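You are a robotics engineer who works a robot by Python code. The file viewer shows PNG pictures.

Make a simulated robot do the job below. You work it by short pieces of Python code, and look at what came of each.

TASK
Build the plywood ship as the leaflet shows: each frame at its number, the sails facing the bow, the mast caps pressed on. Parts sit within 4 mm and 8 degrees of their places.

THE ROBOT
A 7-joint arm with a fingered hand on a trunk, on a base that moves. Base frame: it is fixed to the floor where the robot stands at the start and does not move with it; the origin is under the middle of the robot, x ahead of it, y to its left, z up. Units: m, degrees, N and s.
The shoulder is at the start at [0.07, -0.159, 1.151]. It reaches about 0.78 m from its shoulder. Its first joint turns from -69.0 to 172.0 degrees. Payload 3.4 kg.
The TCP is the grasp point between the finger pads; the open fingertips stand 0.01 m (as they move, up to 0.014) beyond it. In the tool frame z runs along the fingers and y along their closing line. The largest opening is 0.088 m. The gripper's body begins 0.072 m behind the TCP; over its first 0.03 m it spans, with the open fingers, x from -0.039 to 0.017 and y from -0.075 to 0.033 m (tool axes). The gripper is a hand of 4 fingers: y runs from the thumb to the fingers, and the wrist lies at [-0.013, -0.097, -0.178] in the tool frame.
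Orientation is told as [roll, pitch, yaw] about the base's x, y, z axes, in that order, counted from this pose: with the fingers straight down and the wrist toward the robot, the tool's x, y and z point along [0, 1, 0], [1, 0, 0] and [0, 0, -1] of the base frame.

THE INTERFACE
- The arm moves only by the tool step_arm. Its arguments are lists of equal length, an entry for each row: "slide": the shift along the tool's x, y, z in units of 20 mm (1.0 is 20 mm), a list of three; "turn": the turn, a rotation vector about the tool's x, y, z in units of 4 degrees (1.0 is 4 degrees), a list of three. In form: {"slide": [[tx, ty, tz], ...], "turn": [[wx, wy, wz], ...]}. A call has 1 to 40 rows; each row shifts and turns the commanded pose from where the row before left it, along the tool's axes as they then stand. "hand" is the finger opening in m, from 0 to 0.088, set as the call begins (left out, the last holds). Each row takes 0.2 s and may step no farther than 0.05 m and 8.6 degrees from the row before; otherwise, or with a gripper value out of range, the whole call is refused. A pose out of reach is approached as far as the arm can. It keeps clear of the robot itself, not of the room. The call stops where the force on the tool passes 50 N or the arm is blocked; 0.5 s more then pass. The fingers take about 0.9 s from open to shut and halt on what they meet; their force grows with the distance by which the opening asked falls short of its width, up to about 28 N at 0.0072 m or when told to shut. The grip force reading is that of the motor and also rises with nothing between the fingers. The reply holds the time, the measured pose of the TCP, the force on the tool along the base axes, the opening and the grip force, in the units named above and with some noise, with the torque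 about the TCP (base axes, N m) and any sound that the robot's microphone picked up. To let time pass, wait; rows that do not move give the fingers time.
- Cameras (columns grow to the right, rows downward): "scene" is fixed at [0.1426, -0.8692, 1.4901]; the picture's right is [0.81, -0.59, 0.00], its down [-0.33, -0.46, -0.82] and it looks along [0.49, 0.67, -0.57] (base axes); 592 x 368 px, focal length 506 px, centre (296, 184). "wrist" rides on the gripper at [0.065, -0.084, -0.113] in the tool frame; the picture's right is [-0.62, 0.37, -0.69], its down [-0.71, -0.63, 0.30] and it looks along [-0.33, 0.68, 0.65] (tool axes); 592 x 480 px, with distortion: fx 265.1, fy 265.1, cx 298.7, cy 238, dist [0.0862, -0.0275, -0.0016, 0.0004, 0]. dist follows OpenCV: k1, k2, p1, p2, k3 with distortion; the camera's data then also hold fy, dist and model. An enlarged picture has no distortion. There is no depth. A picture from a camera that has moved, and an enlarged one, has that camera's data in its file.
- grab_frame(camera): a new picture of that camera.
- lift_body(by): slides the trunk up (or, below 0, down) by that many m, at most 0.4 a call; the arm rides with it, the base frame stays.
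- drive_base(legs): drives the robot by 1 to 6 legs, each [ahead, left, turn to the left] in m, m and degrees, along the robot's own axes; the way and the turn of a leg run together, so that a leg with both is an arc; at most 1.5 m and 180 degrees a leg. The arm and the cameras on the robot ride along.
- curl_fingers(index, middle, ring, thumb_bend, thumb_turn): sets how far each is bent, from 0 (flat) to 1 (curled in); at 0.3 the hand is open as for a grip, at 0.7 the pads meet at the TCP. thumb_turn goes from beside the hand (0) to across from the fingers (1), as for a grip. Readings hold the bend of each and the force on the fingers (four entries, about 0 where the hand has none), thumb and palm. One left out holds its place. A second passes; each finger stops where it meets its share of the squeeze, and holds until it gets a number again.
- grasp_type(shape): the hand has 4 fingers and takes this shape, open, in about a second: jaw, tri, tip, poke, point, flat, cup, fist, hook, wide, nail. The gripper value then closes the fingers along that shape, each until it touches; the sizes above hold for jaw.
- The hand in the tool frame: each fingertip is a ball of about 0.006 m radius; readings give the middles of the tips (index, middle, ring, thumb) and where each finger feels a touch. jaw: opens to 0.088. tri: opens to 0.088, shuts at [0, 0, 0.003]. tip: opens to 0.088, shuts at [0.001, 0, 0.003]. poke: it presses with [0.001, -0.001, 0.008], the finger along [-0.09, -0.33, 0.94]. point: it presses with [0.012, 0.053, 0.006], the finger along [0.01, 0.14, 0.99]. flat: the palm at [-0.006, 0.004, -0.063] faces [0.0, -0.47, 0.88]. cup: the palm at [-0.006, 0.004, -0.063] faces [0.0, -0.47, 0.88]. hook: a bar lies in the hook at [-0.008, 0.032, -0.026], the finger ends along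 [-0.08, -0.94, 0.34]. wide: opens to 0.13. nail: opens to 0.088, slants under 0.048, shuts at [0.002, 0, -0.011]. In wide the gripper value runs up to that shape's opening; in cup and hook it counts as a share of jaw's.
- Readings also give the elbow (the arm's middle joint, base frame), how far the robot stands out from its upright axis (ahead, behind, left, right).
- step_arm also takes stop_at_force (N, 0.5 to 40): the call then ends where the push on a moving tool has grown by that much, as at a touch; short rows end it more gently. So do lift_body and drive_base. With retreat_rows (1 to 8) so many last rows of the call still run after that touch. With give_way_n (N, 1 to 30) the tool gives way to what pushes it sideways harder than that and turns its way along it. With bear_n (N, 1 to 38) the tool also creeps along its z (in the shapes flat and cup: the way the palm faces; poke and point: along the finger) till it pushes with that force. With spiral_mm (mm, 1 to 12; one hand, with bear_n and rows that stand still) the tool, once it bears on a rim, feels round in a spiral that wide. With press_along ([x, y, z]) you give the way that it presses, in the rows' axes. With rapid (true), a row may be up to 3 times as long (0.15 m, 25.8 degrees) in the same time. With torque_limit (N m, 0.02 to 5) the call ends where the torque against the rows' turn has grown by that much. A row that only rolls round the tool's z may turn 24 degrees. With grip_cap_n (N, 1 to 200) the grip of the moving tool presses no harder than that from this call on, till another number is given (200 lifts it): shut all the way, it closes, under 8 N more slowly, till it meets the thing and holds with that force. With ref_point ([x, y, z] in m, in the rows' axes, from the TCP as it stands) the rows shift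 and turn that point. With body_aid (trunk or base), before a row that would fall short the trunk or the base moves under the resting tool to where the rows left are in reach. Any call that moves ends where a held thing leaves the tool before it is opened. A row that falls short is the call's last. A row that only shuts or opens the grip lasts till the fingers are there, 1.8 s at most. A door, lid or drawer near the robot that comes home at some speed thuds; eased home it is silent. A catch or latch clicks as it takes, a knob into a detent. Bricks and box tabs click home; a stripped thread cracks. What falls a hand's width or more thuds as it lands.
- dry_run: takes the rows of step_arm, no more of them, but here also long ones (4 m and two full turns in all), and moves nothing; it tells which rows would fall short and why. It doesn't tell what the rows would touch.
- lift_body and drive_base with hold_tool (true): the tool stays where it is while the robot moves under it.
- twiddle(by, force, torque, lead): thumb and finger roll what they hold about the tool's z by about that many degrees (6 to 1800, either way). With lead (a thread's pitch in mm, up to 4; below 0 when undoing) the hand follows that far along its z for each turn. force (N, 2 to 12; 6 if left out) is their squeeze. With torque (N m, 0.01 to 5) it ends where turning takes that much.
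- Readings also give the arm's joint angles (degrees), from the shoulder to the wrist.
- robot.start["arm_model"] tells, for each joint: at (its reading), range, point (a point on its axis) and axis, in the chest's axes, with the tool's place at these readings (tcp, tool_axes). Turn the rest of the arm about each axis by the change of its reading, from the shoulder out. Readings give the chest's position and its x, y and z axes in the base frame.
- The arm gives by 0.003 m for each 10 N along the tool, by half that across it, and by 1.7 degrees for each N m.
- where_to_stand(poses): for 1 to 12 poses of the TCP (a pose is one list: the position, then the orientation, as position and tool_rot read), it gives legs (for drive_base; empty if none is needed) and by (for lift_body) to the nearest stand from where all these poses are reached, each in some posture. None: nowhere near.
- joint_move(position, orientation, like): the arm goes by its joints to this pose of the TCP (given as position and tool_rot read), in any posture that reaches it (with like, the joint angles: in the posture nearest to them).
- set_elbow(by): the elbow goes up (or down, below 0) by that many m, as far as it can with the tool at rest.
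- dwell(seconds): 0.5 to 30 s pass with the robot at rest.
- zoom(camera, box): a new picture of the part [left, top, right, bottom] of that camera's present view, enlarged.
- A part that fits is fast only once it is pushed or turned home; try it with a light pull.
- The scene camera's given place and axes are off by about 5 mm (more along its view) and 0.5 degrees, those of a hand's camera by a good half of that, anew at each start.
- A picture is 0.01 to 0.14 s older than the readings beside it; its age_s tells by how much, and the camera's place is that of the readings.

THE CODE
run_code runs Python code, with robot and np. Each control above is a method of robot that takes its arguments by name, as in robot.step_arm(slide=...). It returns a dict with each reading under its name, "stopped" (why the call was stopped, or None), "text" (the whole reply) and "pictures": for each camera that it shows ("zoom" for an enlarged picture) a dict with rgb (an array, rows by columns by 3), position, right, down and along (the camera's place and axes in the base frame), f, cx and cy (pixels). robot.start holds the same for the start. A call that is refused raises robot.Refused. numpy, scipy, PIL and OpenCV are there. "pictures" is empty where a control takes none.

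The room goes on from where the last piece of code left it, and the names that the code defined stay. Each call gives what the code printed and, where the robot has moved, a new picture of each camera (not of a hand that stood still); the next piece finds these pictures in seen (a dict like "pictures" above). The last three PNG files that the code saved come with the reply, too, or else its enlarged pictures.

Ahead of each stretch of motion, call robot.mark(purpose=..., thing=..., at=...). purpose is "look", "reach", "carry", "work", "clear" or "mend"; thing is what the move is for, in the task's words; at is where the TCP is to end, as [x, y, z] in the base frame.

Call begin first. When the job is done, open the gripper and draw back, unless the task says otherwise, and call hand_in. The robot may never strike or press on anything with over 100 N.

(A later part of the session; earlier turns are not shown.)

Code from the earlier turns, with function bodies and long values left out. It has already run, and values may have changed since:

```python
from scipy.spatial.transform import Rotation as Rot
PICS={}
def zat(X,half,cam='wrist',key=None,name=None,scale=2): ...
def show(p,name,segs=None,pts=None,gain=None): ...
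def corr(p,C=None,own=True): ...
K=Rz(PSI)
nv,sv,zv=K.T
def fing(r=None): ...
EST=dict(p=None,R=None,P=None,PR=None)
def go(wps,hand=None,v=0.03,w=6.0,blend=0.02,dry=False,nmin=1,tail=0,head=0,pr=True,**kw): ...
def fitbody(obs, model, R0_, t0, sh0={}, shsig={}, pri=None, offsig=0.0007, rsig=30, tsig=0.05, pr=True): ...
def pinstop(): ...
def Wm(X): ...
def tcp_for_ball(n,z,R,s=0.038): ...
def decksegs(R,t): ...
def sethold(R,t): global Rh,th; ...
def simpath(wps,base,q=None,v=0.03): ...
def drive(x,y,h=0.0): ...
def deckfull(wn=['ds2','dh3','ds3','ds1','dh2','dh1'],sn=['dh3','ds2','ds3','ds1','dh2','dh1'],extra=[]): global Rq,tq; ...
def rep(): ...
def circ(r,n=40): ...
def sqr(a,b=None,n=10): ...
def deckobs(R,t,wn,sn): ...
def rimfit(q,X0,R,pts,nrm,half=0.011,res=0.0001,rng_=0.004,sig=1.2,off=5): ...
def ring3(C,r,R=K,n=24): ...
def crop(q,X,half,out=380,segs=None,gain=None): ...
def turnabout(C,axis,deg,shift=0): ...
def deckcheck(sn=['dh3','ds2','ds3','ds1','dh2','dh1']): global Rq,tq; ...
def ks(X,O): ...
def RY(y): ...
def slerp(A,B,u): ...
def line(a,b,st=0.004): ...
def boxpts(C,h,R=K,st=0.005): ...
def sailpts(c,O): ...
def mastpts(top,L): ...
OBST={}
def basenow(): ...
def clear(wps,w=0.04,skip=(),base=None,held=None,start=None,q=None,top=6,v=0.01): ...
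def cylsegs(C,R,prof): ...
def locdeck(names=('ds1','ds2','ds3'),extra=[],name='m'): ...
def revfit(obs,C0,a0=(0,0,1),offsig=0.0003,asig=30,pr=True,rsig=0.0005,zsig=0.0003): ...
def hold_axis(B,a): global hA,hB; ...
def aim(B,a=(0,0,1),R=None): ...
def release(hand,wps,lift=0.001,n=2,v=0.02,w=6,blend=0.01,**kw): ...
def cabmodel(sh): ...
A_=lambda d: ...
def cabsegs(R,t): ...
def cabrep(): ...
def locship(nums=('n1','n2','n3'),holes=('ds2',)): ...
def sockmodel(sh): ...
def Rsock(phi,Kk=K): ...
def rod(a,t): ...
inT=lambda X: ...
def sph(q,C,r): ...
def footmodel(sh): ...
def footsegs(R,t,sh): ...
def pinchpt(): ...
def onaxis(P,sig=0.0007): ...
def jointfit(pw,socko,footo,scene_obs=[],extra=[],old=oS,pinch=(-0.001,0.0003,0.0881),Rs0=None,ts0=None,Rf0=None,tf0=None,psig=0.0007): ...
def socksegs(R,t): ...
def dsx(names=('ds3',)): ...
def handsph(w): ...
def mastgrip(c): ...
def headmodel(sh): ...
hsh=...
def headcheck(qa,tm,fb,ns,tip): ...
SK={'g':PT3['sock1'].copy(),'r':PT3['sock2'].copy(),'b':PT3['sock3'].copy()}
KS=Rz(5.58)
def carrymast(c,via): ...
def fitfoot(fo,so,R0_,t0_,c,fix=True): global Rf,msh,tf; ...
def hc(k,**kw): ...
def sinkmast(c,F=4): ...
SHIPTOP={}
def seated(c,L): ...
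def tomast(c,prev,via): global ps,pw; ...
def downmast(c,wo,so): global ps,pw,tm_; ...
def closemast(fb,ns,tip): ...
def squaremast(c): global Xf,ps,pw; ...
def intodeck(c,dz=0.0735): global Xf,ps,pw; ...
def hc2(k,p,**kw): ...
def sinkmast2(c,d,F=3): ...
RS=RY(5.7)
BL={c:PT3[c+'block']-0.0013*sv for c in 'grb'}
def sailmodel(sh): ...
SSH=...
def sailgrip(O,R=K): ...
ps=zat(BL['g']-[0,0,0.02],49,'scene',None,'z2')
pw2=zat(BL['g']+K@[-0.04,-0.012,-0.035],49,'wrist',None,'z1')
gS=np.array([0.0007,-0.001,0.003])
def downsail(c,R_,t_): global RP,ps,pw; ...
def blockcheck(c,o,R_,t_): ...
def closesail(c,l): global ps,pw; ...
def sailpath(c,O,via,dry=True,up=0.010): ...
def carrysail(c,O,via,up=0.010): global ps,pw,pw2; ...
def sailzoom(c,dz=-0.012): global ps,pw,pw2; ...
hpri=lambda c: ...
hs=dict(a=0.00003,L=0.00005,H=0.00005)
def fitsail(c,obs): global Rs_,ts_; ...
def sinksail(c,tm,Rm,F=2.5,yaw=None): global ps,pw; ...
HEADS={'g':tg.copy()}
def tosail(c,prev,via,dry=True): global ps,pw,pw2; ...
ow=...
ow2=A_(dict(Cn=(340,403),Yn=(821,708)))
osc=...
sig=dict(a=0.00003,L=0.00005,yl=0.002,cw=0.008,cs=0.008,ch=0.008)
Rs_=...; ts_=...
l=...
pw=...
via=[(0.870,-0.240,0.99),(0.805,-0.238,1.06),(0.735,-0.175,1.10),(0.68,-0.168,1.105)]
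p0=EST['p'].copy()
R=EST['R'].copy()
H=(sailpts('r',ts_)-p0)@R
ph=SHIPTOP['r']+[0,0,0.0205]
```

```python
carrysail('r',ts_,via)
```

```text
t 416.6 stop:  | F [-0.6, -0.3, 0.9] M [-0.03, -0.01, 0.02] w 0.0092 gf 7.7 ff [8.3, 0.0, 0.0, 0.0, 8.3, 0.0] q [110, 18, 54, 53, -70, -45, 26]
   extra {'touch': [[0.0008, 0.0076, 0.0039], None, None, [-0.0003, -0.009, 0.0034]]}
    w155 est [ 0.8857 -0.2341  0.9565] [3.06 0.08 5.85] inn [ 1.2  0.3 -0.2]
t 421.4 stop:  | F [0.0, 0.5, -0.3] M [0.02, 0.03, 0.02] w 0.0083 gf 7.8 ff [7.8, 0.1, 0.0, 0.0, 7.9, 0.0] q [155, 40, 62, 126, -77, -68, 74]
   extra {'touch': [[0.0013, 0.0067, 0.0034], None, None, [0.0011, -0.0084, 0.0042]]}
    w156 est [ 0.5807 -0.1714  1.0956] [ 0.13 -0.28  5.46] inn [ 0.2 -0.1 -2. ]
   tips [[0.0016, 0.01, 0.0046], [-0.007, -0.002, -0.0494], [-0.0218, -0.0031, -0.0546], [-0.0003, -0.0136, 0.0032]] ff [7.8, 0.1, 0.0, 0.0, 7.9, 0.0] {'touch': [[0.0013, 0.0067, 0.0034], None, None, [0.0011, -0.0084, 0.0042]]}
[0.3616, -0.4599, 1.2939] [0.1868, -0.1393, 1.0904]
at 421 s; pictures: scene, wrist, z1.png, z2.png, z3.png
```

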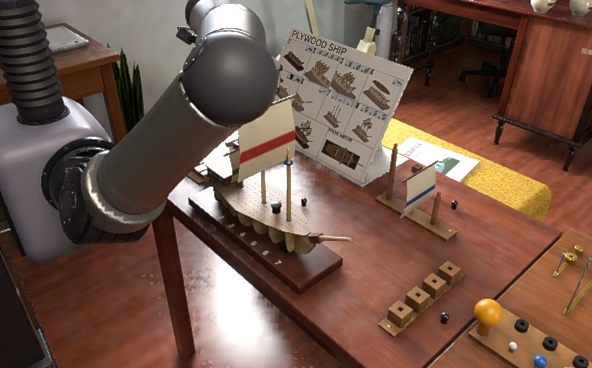

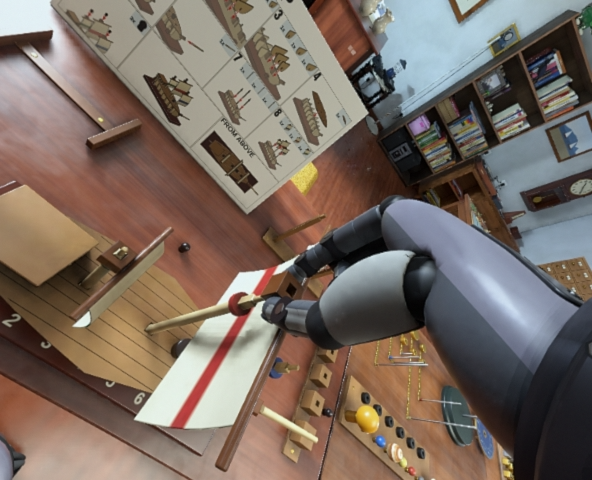

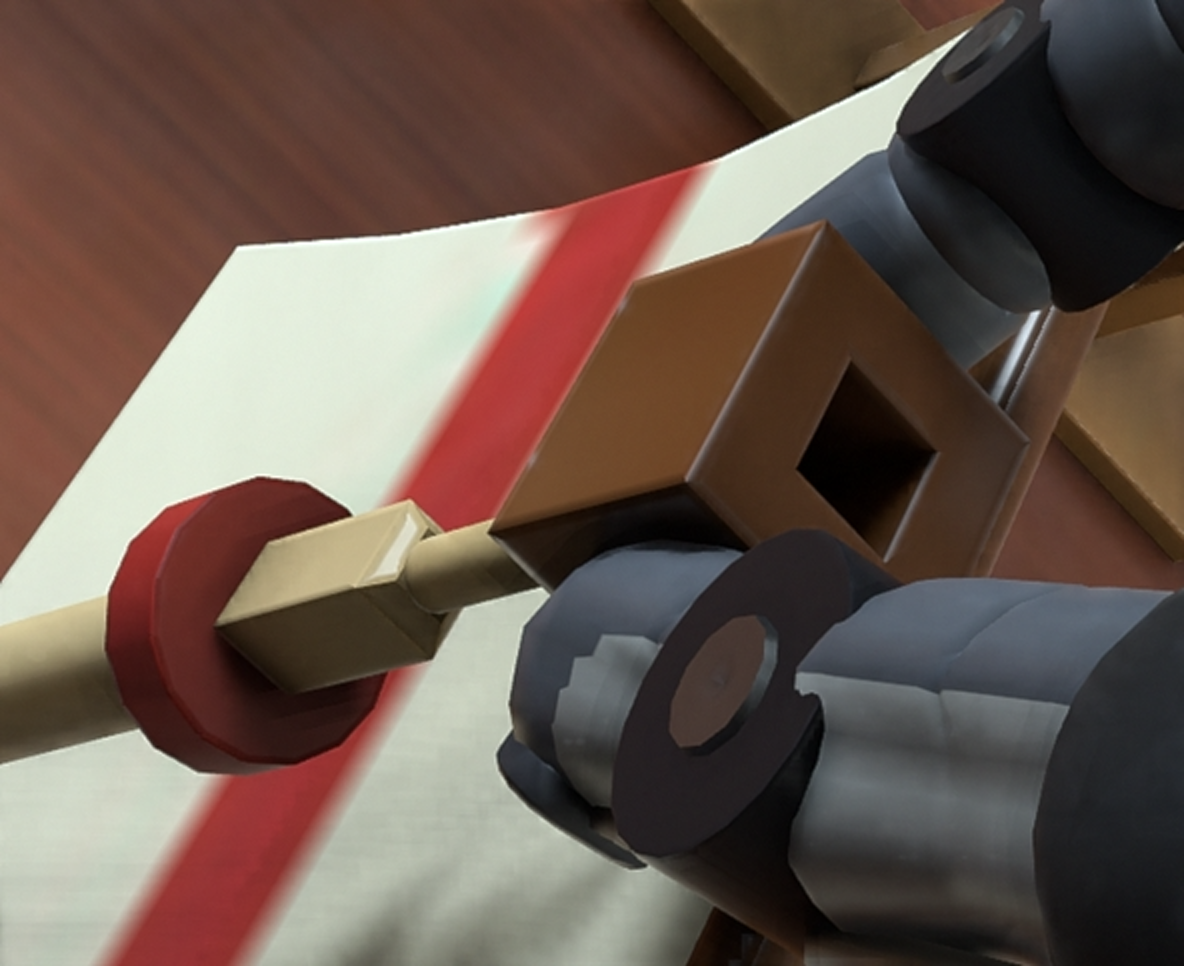

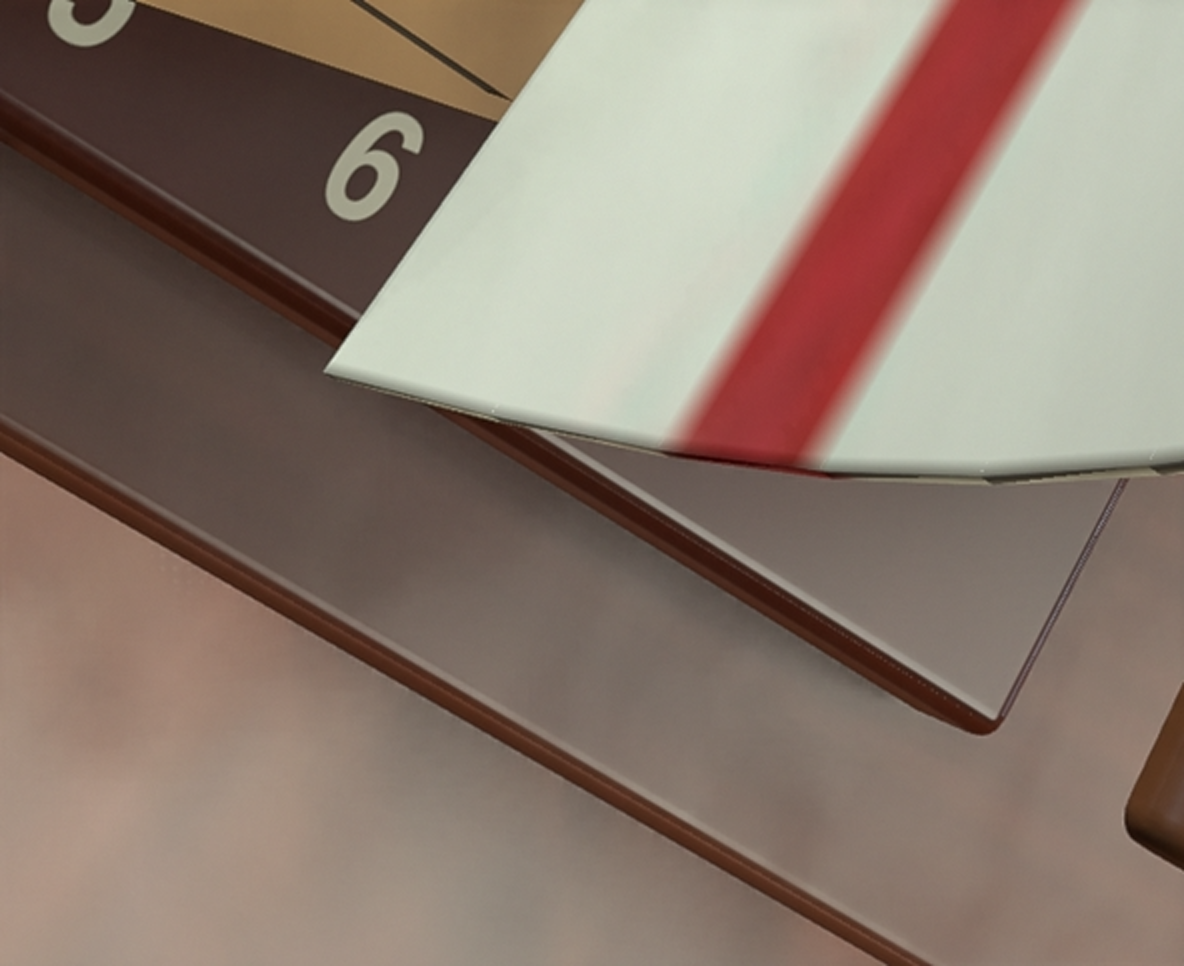

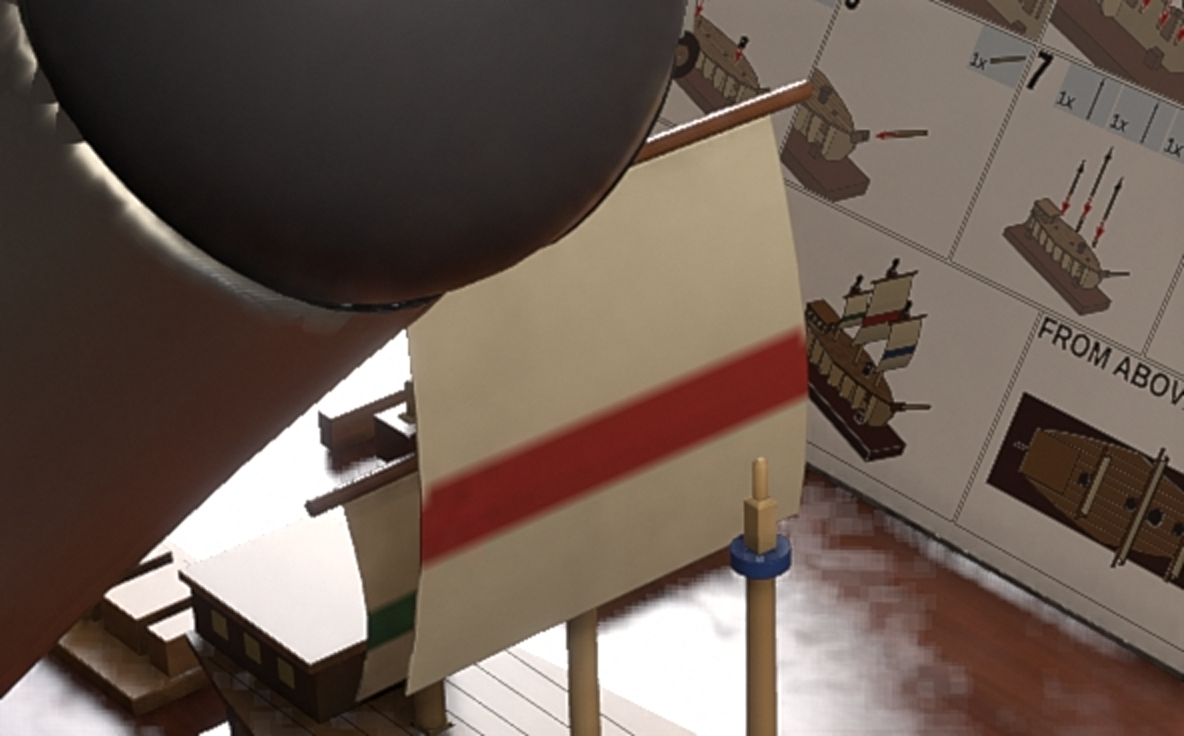

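```python
ow=A_(dict(Tfs=(823,219),Tns=(686,482),Tfb=(1031,442),Bfs=(634,282),Bns=(488,531),Hfs=(850,358),Hns=(796,468),Hnb=(884,562),Hfb=(937,452),Cf=(236,246)))
ow2=A_(dict(Cn=(324,372)))
osc=A_(dict(Yf=(806,90),Cn=(405,695),Cf=(799,514)))
fitsail('r',[(corr(pw),False,ow),(corr(pw2),False,ow2),(corr(ps),True,osc)])
oHb=A_(dict(Bns=(215,626),Bfs=(268,543),Bnb=(293,693),Tns=(358,587),Tfs=(411,498),Tnb=(435,658)))
Rr2,tr2,_=fitbody([(corr(pw),False,oHb)],headmodel,KS,SHIPTOP['r']-[0,0,0.0258],hsh,hs,pri=hpri('r')); print(ks(tr2,SK['r']))
Bb=ts_+Rs_@[0,0,-0.0137]; print('block bottom vs tip',ks(Bb,tr2+Rr2@[0,0,0.0258]))
show(PICS['s_topr'],'z1'); show(PICS['w_topr'],'z2'); show(PICS['w_topb'],'z3')
```

```text
fit t [ 579.84 -170.91 1099.03] sd [0.27 0.17 0.34] drot [1.46 0.55 0.39] sd [0.14 0.08 0.1 ] off [-0.4 -0.5 -0.9] {'a': np.float64(7.98), 'L': np.float64(13.69), 'cw': np.float64(69.91), 'cs': np.float64(17.69), 'ch': np.float64(134.43), 'yl': np.float64(75.52)} rms 0.53 max 1.2
in hand th [ 0.5 -0.8 -3.5] rv [-126.93 -125.56    0.75]
rot [1.5  0.4  0.51] pinch in block [-0.9 -0.1 -7.4]
fit t [ 580.31 -171.06 1049.97] sd [0.24 0.17 0.39] drot [-0.06  0.08  1.25] sd [0.31 0.32 0.93] off [-0. -0. -0.] {'a': np.float64(2.99), 'L': np.float64(13.65), 'H': np.float64(25.83)} rms 0.37 max 0.8
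[  0.8   0.5 179.7]
block bottom vs tip [-0.6  0.5  9.6]
at 421 s; pictures: z1.png, z2.png, z3.png
```

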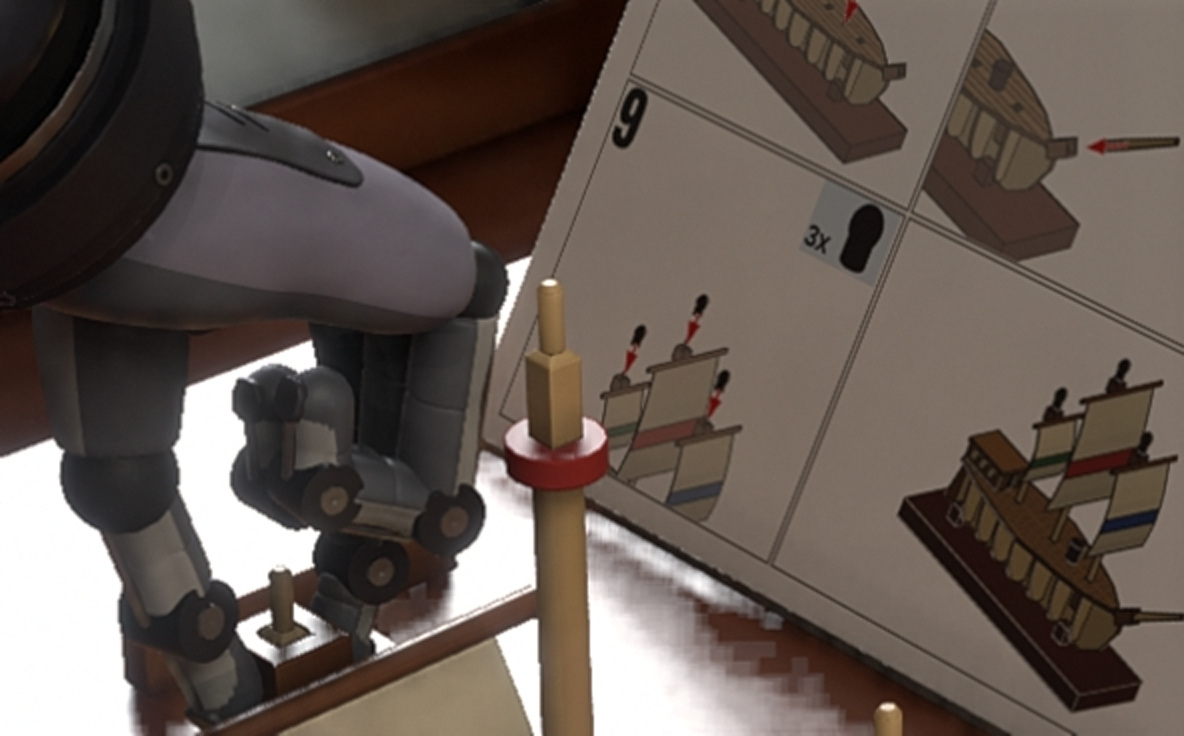

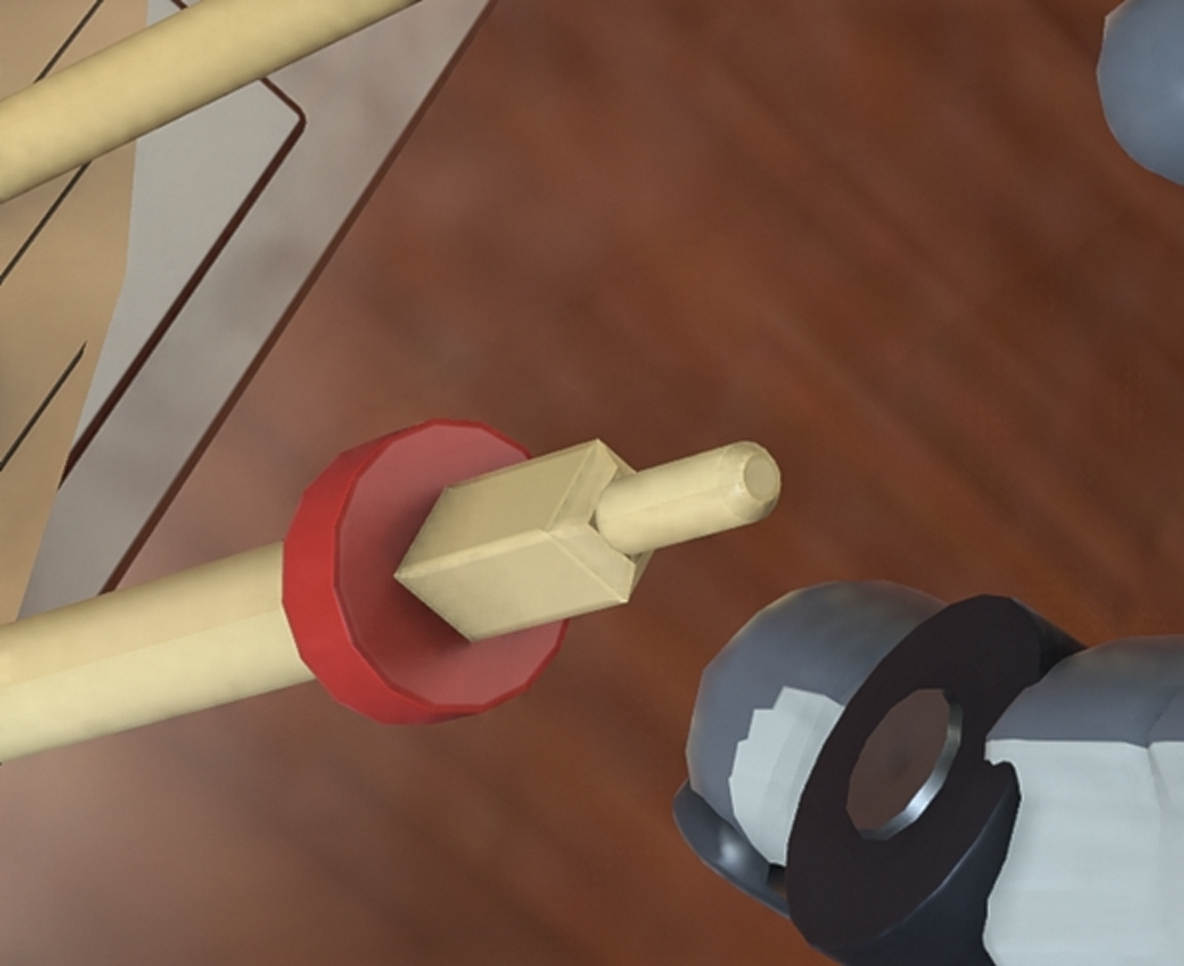

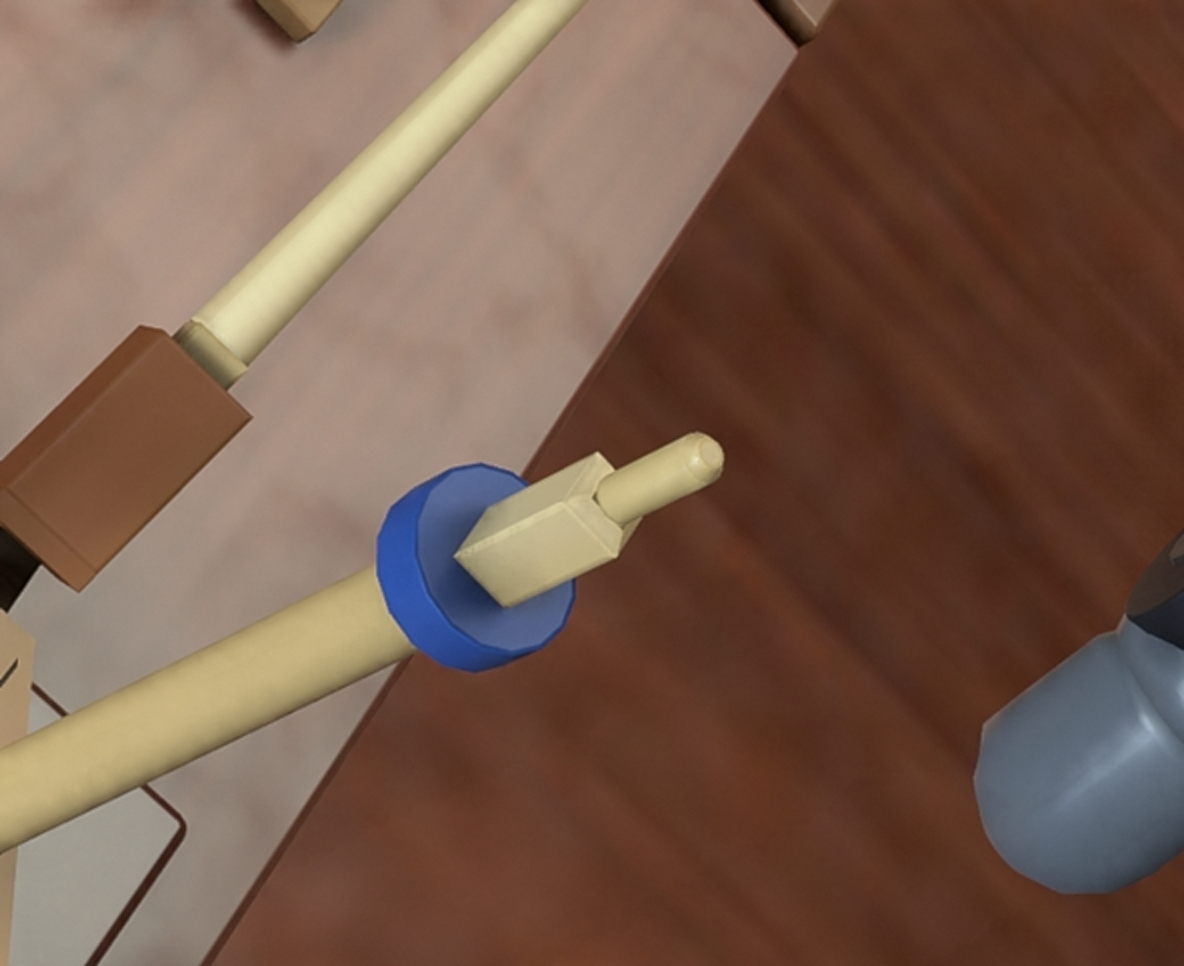

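```python
o1=A_(dict(Bfs=(394,576),Bfb=(445,489),Bns=(471,641),Tfs=(547,530),Tfb=(599,439),Tns=(626,603),tip=(761,477)))
o2=A_(dict(tip=(549,283),Tnb=(552,374),Tns=(526,360),Tfb=(580,359),Bnb=(556,450),Bns=(530,437),Bfb=(583,436)))
Rr1,tr1,_=fitbody([(corr(PICS['w_topr']),False,o1),(corr(PICS['s_topr']),True,o2)],headmodel,KS,SHIPTOP['r']-[0,0,0.0258],hsh,hs,pri=hpri('r')); print(ks(tr1,SK['r']))
o1=A_(dict(Bfs=(453,556),Bfb=(487,509),Bns=(506,608),Tfs=(563,500),Tfb=(598,451),Tns=(616,556),tip=(708,455)))
o2=A_(dict(tip=(553,283)))
Rb1,tb1,_=fitbody([(corr(PICS['w_topb']),False,o1),(corr(PICS['s_topb']),True,o2)],headmodel,KS,SHIPTOP['b']-[0,0,0.0258],hsh,hs,pri=hpri('b')); print(ks(tb1,SK['b']))
```

```text
fit t [ 579.62 -171.81 1049.83] sd [0.15 0.2  0.32] drot [ 0.2  -0.2   0.07] sd [0.26 0.25 0.86] off [-0.3 -0.  -0.4] {'a': np.float64(2.98), 'L': np.float64(13.64), 'H': np.float64(25.84)} rms 0.77 max 1.7
[  0.   -0.2 179.5]
fit t [ 586.95 -247.69 1009.92] sd [0.14 0.31 0.32] drot [ 0.01  0.01 -1.6 ] sd [0.34 0.31 1.41] off [-0.4  0.1 -0.2] {'a': np.float64(2.99), 'L': np.float64(13.67), 'H': np.float64(25.83)} rms 0.43 max 0.8
[  0.   -0.3 139.6]
at 421 s; pictures: none, as the robot has not moved
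```

```python
HEADS['r']=tr1.copy(); HEADS['b']=tb1.copy()
tr=tr2+KS@[-0.0003,0.0002,0.0004]
sinksail('r',tr,KS@Rot.from_rotvec([0,0,np.radians(0.8)]).as_matrix())
```

```text
t 425.0 stop: stopped in row 15: the force on the tool changed by as much as was asked; the commanded po | F [-0.5, -0.8, 0.5] M [0.0, -0.02, -0.01] w 0.0079 gf 7.4 ff [8.3, 0.0, 0.0, 0.1, 8.5, 0.0] q [153, 39, 60, 130, -83, -65, 80]
   extra {'touch': [[0.0015, 0.0071, 0.0036], None, None, [0.0007, -0.0094, 0.003]]}
    w157 est [ 0.5813 -0.1715  1.0601] [-1.38 -0.7   5.4 ] inn [ 1.  -0.1  0. ]
   tips [[0.0016, 0.01, 0.0046], [-0.007, -0.002, -0.0494], [-0.0218, -0.0031, -0.0546], [0.0004, -0.0127, 0.0025]] ff [8.3, 0.0, 0.0, 0.1, 8.5, 0.0] {'touch': [[0.0015, 0.0071, 0.0036], None, None, [0.0007, -0.0094, 0.003]]}
block bottom above collar -0.5
at 425 s; pictures: scene, wrist, z1.png, z2.png
```

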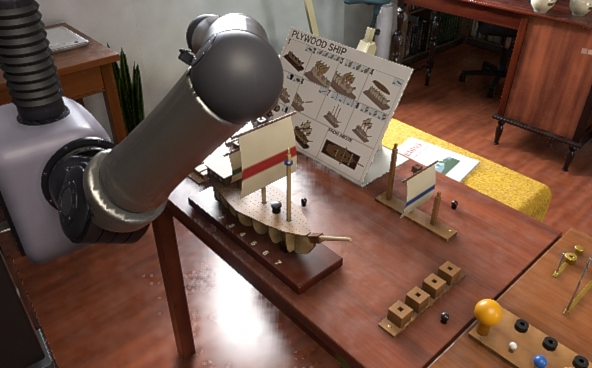

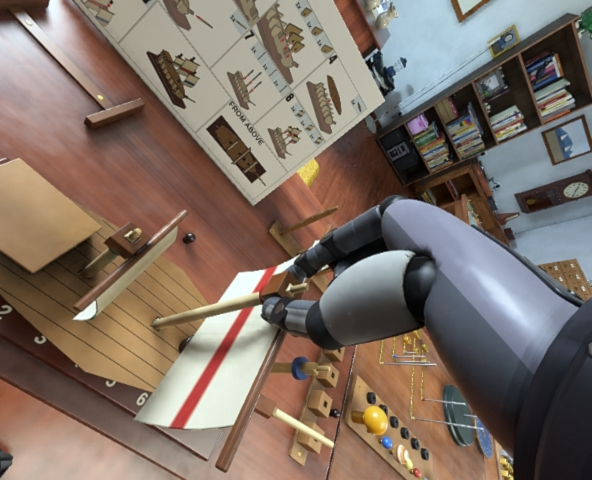

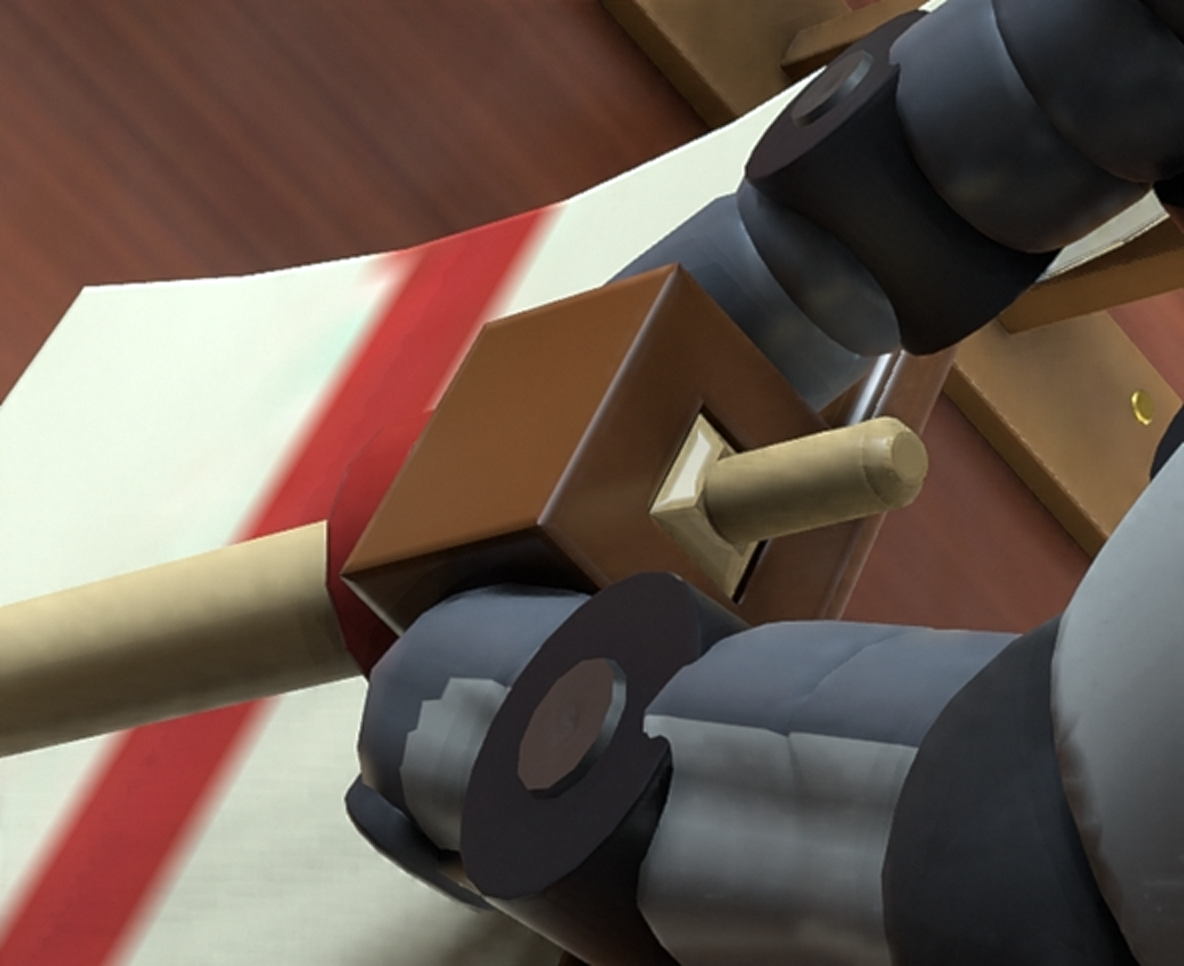

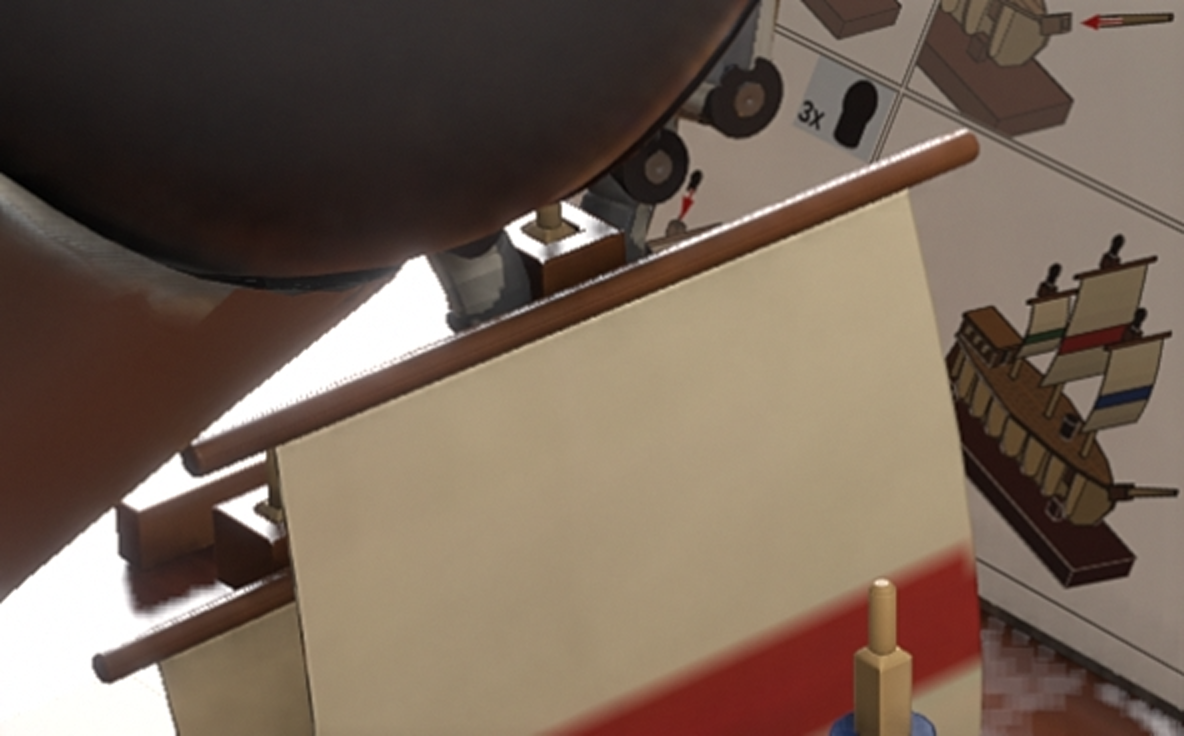

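```python
OBST['rsail']=sailpts('r',HEADS['r']+[0,0,0.0137]); zat(SHIPTOP['g']-[0,0,0.012],49,'wrist','w157_g')
tosail('b','r',[(0.68,-0.19,1.10),(0.81,-0.265,1.03)])
```

```text
ik err 0.0 margin 14 q [105.  26.  61.  50. -73. -46.  18.] | rsail 3 (thumb 0.00), shipr 8 (thumb 0.00), bsail 23 (ind 0.98), bpost 37 (ind 0.98), rpost 56 (ind 0.91), shipb 71 (ringD 0.00), gpost 89 (thumb 0.98), shipg 95 (ind 0.00), gsail 96 (ind 0.00)
17 every row is in reach
at 425 s; pictures: scene, wrist, 1197_zoom.png
```

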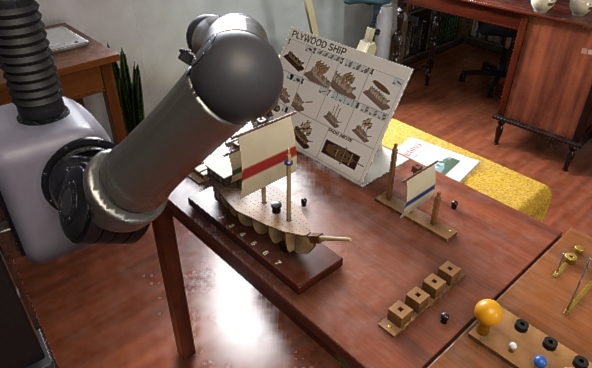

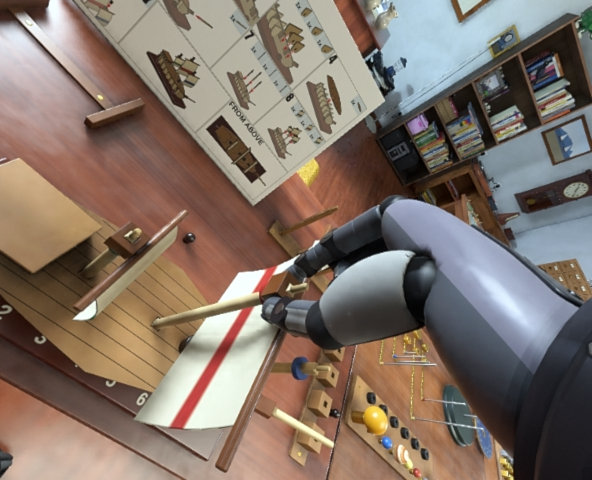

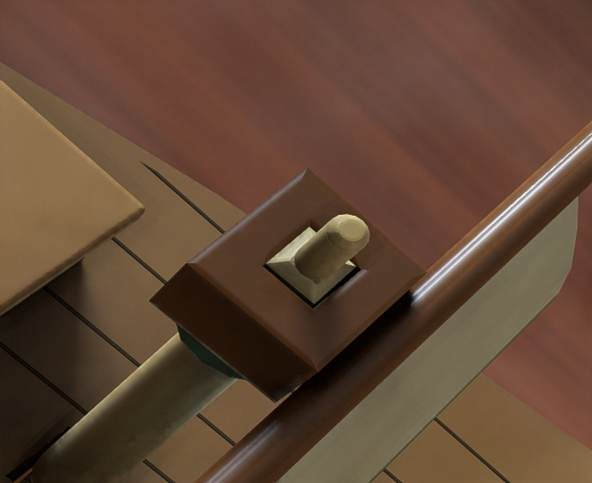

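```python
tosail('b','r',[(0.68,-0.19,1.10),(0.81,-0.265,1.03)],dry=False)
```

```text
ik err 0.0 margin 14 q [105.  26.  61.  50. -73. -46.  18.] | rsail 3 (thumb 0.00), shipr 8 (thumb 0.00), bsail 23 (ind 0.98), bpost 37 (ind 0.98), rpost 56 (ind 0.91), shipb 71 (ringD 0.00), gpost 89 (thumb 0.98), shipg 95 (ind 0.00), gsail 96 (ind 0.00)
t 427.9 stop:  | F [0.8, -0.2, 0.0] M [-0.03, 0.01, 0.03] w 0.0254 gf 0.0 ff [0.1, 0.1, 0.1, 0.0, 0.0, 0.0] q [155, 39, 62, 126, -77, -68, 74]
    w158 est [ 0.5814 -0.1716  1.0952] [-1.37 -0.71  5.39] inn [ 0.3 -0.3 -1.7]
t 432.1 stop:  | F [0.0, -0.8, 0.5] M [0.0, -0.01, -0.01] w 0.0254 gf 0.0 ff [0.1, 0.1, 0.1, 0.0, 0.0, 0.1] q [106, 26, 58, 51, -70, -45, 17]
    w159 est [ 0.8917 -0.2972  0.9409] [3.05 0.01 5.87] inn [-0.3 -0.8  2.4]
   tips [[0.0004, 0.0201, 0.004], [-0.0066, -0.0031, -0.04], [-0.0211, -0.0056, -0.0465], [-0.0002, -0.021, 0.0029]] ff [0.1, 0.1, 0.1, 0.0, 0.0, 0.1] {}
[0.5131, -0.3969, 1.1483] [0.1879, -0.1388, 1.0901]
at 432 s; pictures: scene, wrist, z1.png, z2.png, z3.png
```

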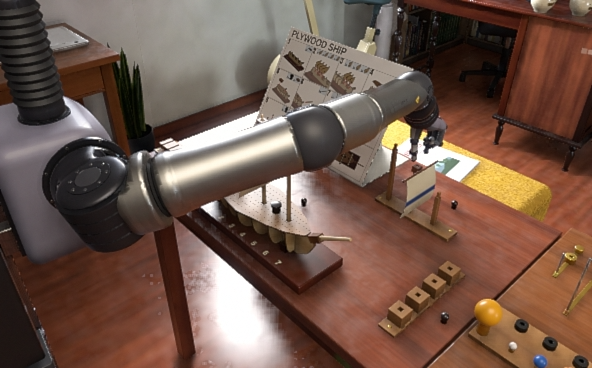

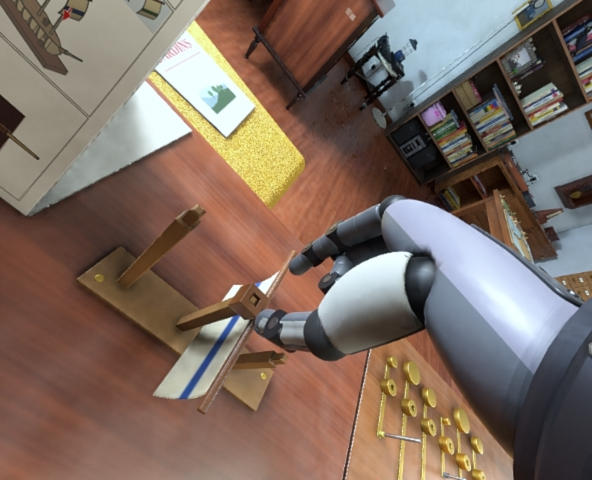

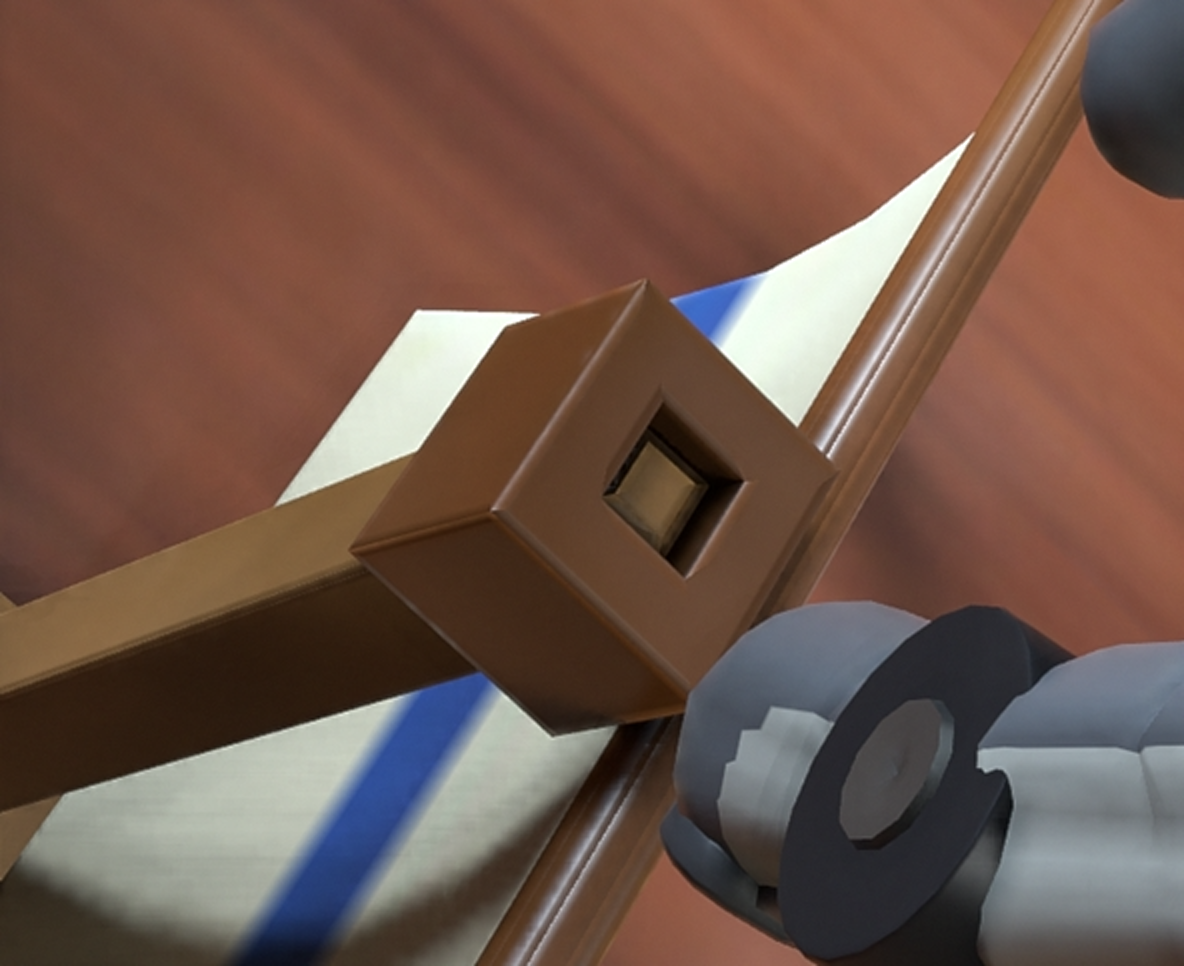

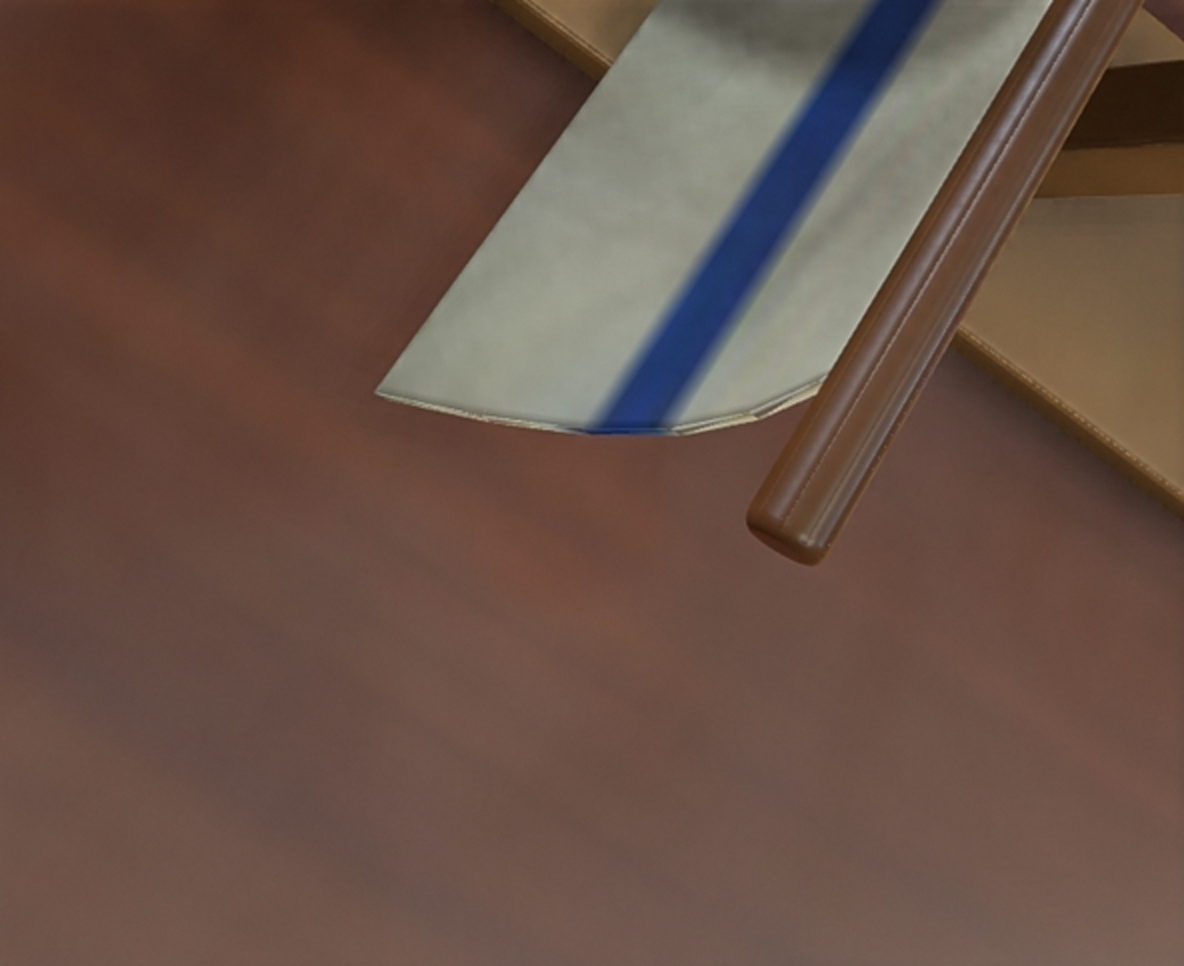

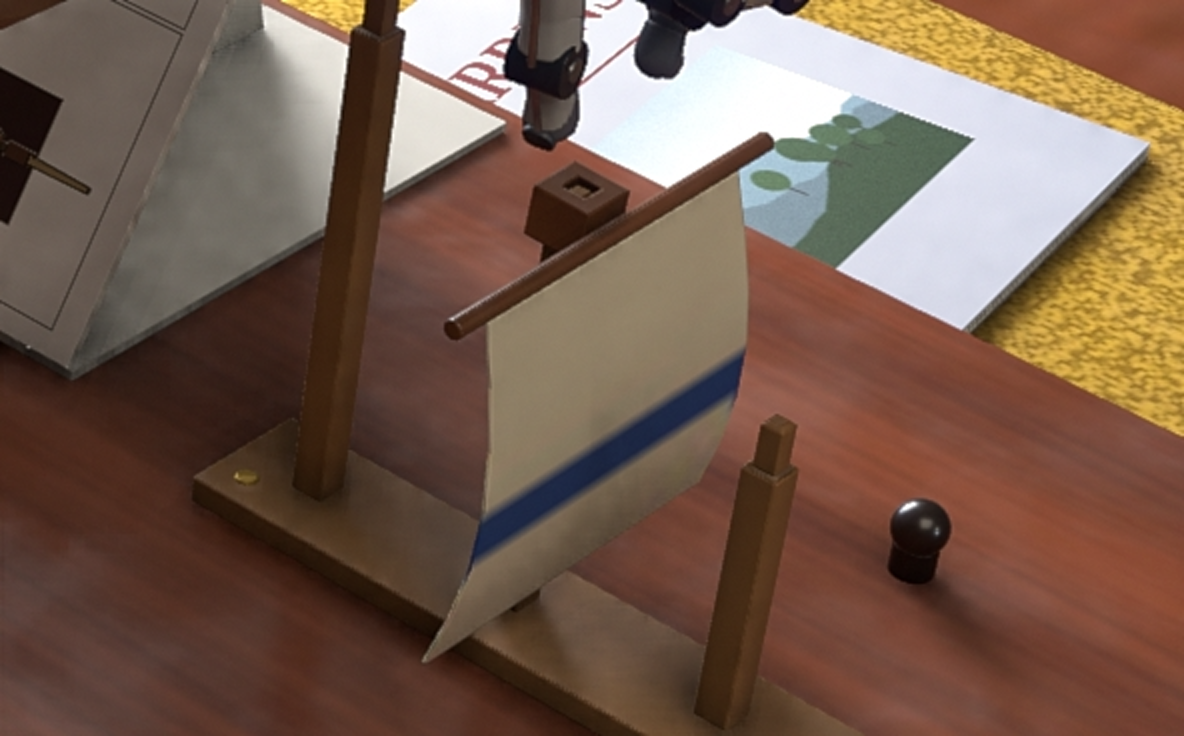

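```python
ow=A_(dict(Tfs=(646,279),Tns=(493,512),Tfb=(837,470),Bfs=(503,328),Bns=(348,550),Bnb=(554,736),Hfs=(662,401),Hns=(602,495),Hnb=(685,577),Hfb=(742,481),Cf=(416,310)))
ow2=A_(dict(Cn=(375,392),Yn=(787,540)))
osc=A_(dict(Tns=(533,185),Tfs=(577,161),Tfb=(630,191),Tnb=(587,216),Bns=(524,230),Yn=(453,329),Yf=(767,141),Cn=(422,662)))
SSH['b'].update(cw=0.055,cs=0.018,ch=0.104)
Rs_,ts_,SSH['b']=fitbody([(corr(pw),False,ow),(corr(pw2),False,ow2),(corr(ps),True,osc)],sailmodel,K,BL['b'],SSH['b'],sig,offsig=0.001,pri=lambda R,t,sh:[(t[2]-0.9097)/0.001])
if np.linalg.norm(ts_-BL['b'])<0.003: downsail('b',Rs_,ts_+[-0.0005,0,0.0012])
```

```text
fit t [ 891.4  -295.4   908.72] sd [0.28 0.16 0.48] drot [ 3.18  0.24 -0.17] sd [0.35 0.11 0.09] off [ 0.1 -0.2  0.1] {'a': np.float64(7.99), 'L': np.float64(13.71), 'yl': np.float64(60.66), 'cw': np.float64(55.04), 'cs': np.float64(17.8), 'ch': np.float64(104.49)} rms 0.54 max 1.3
t 433.8 stop:  | F [0.4, -0.3, 0.5] M [-0.01, 0.02, -0.03] w 0.0254 gf 0.1 ff [0.1, 0.0, 0.0, 0.0, 0.0, 0.0] q [103, 25, 59, 51, -73, -42, 20]
    w160 est [ 0.8916 -0.2952  0.9064] [3.15 0.09 5.58] inn [-0.8  0.8 -0.7]
   tips [[0.0004, 0.0201, 0.004], [-0.0066, -0.0031, -0.04], [-0.0211, -0.0056, -0.0465], [-0.0002, -0.021, 0.0029]] ff [0.1, 0.0, 0.0, 0.0, 0.0, 0.0] {}
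at 434 s; pictures: scene, wrist, z1.png, z2.png
```

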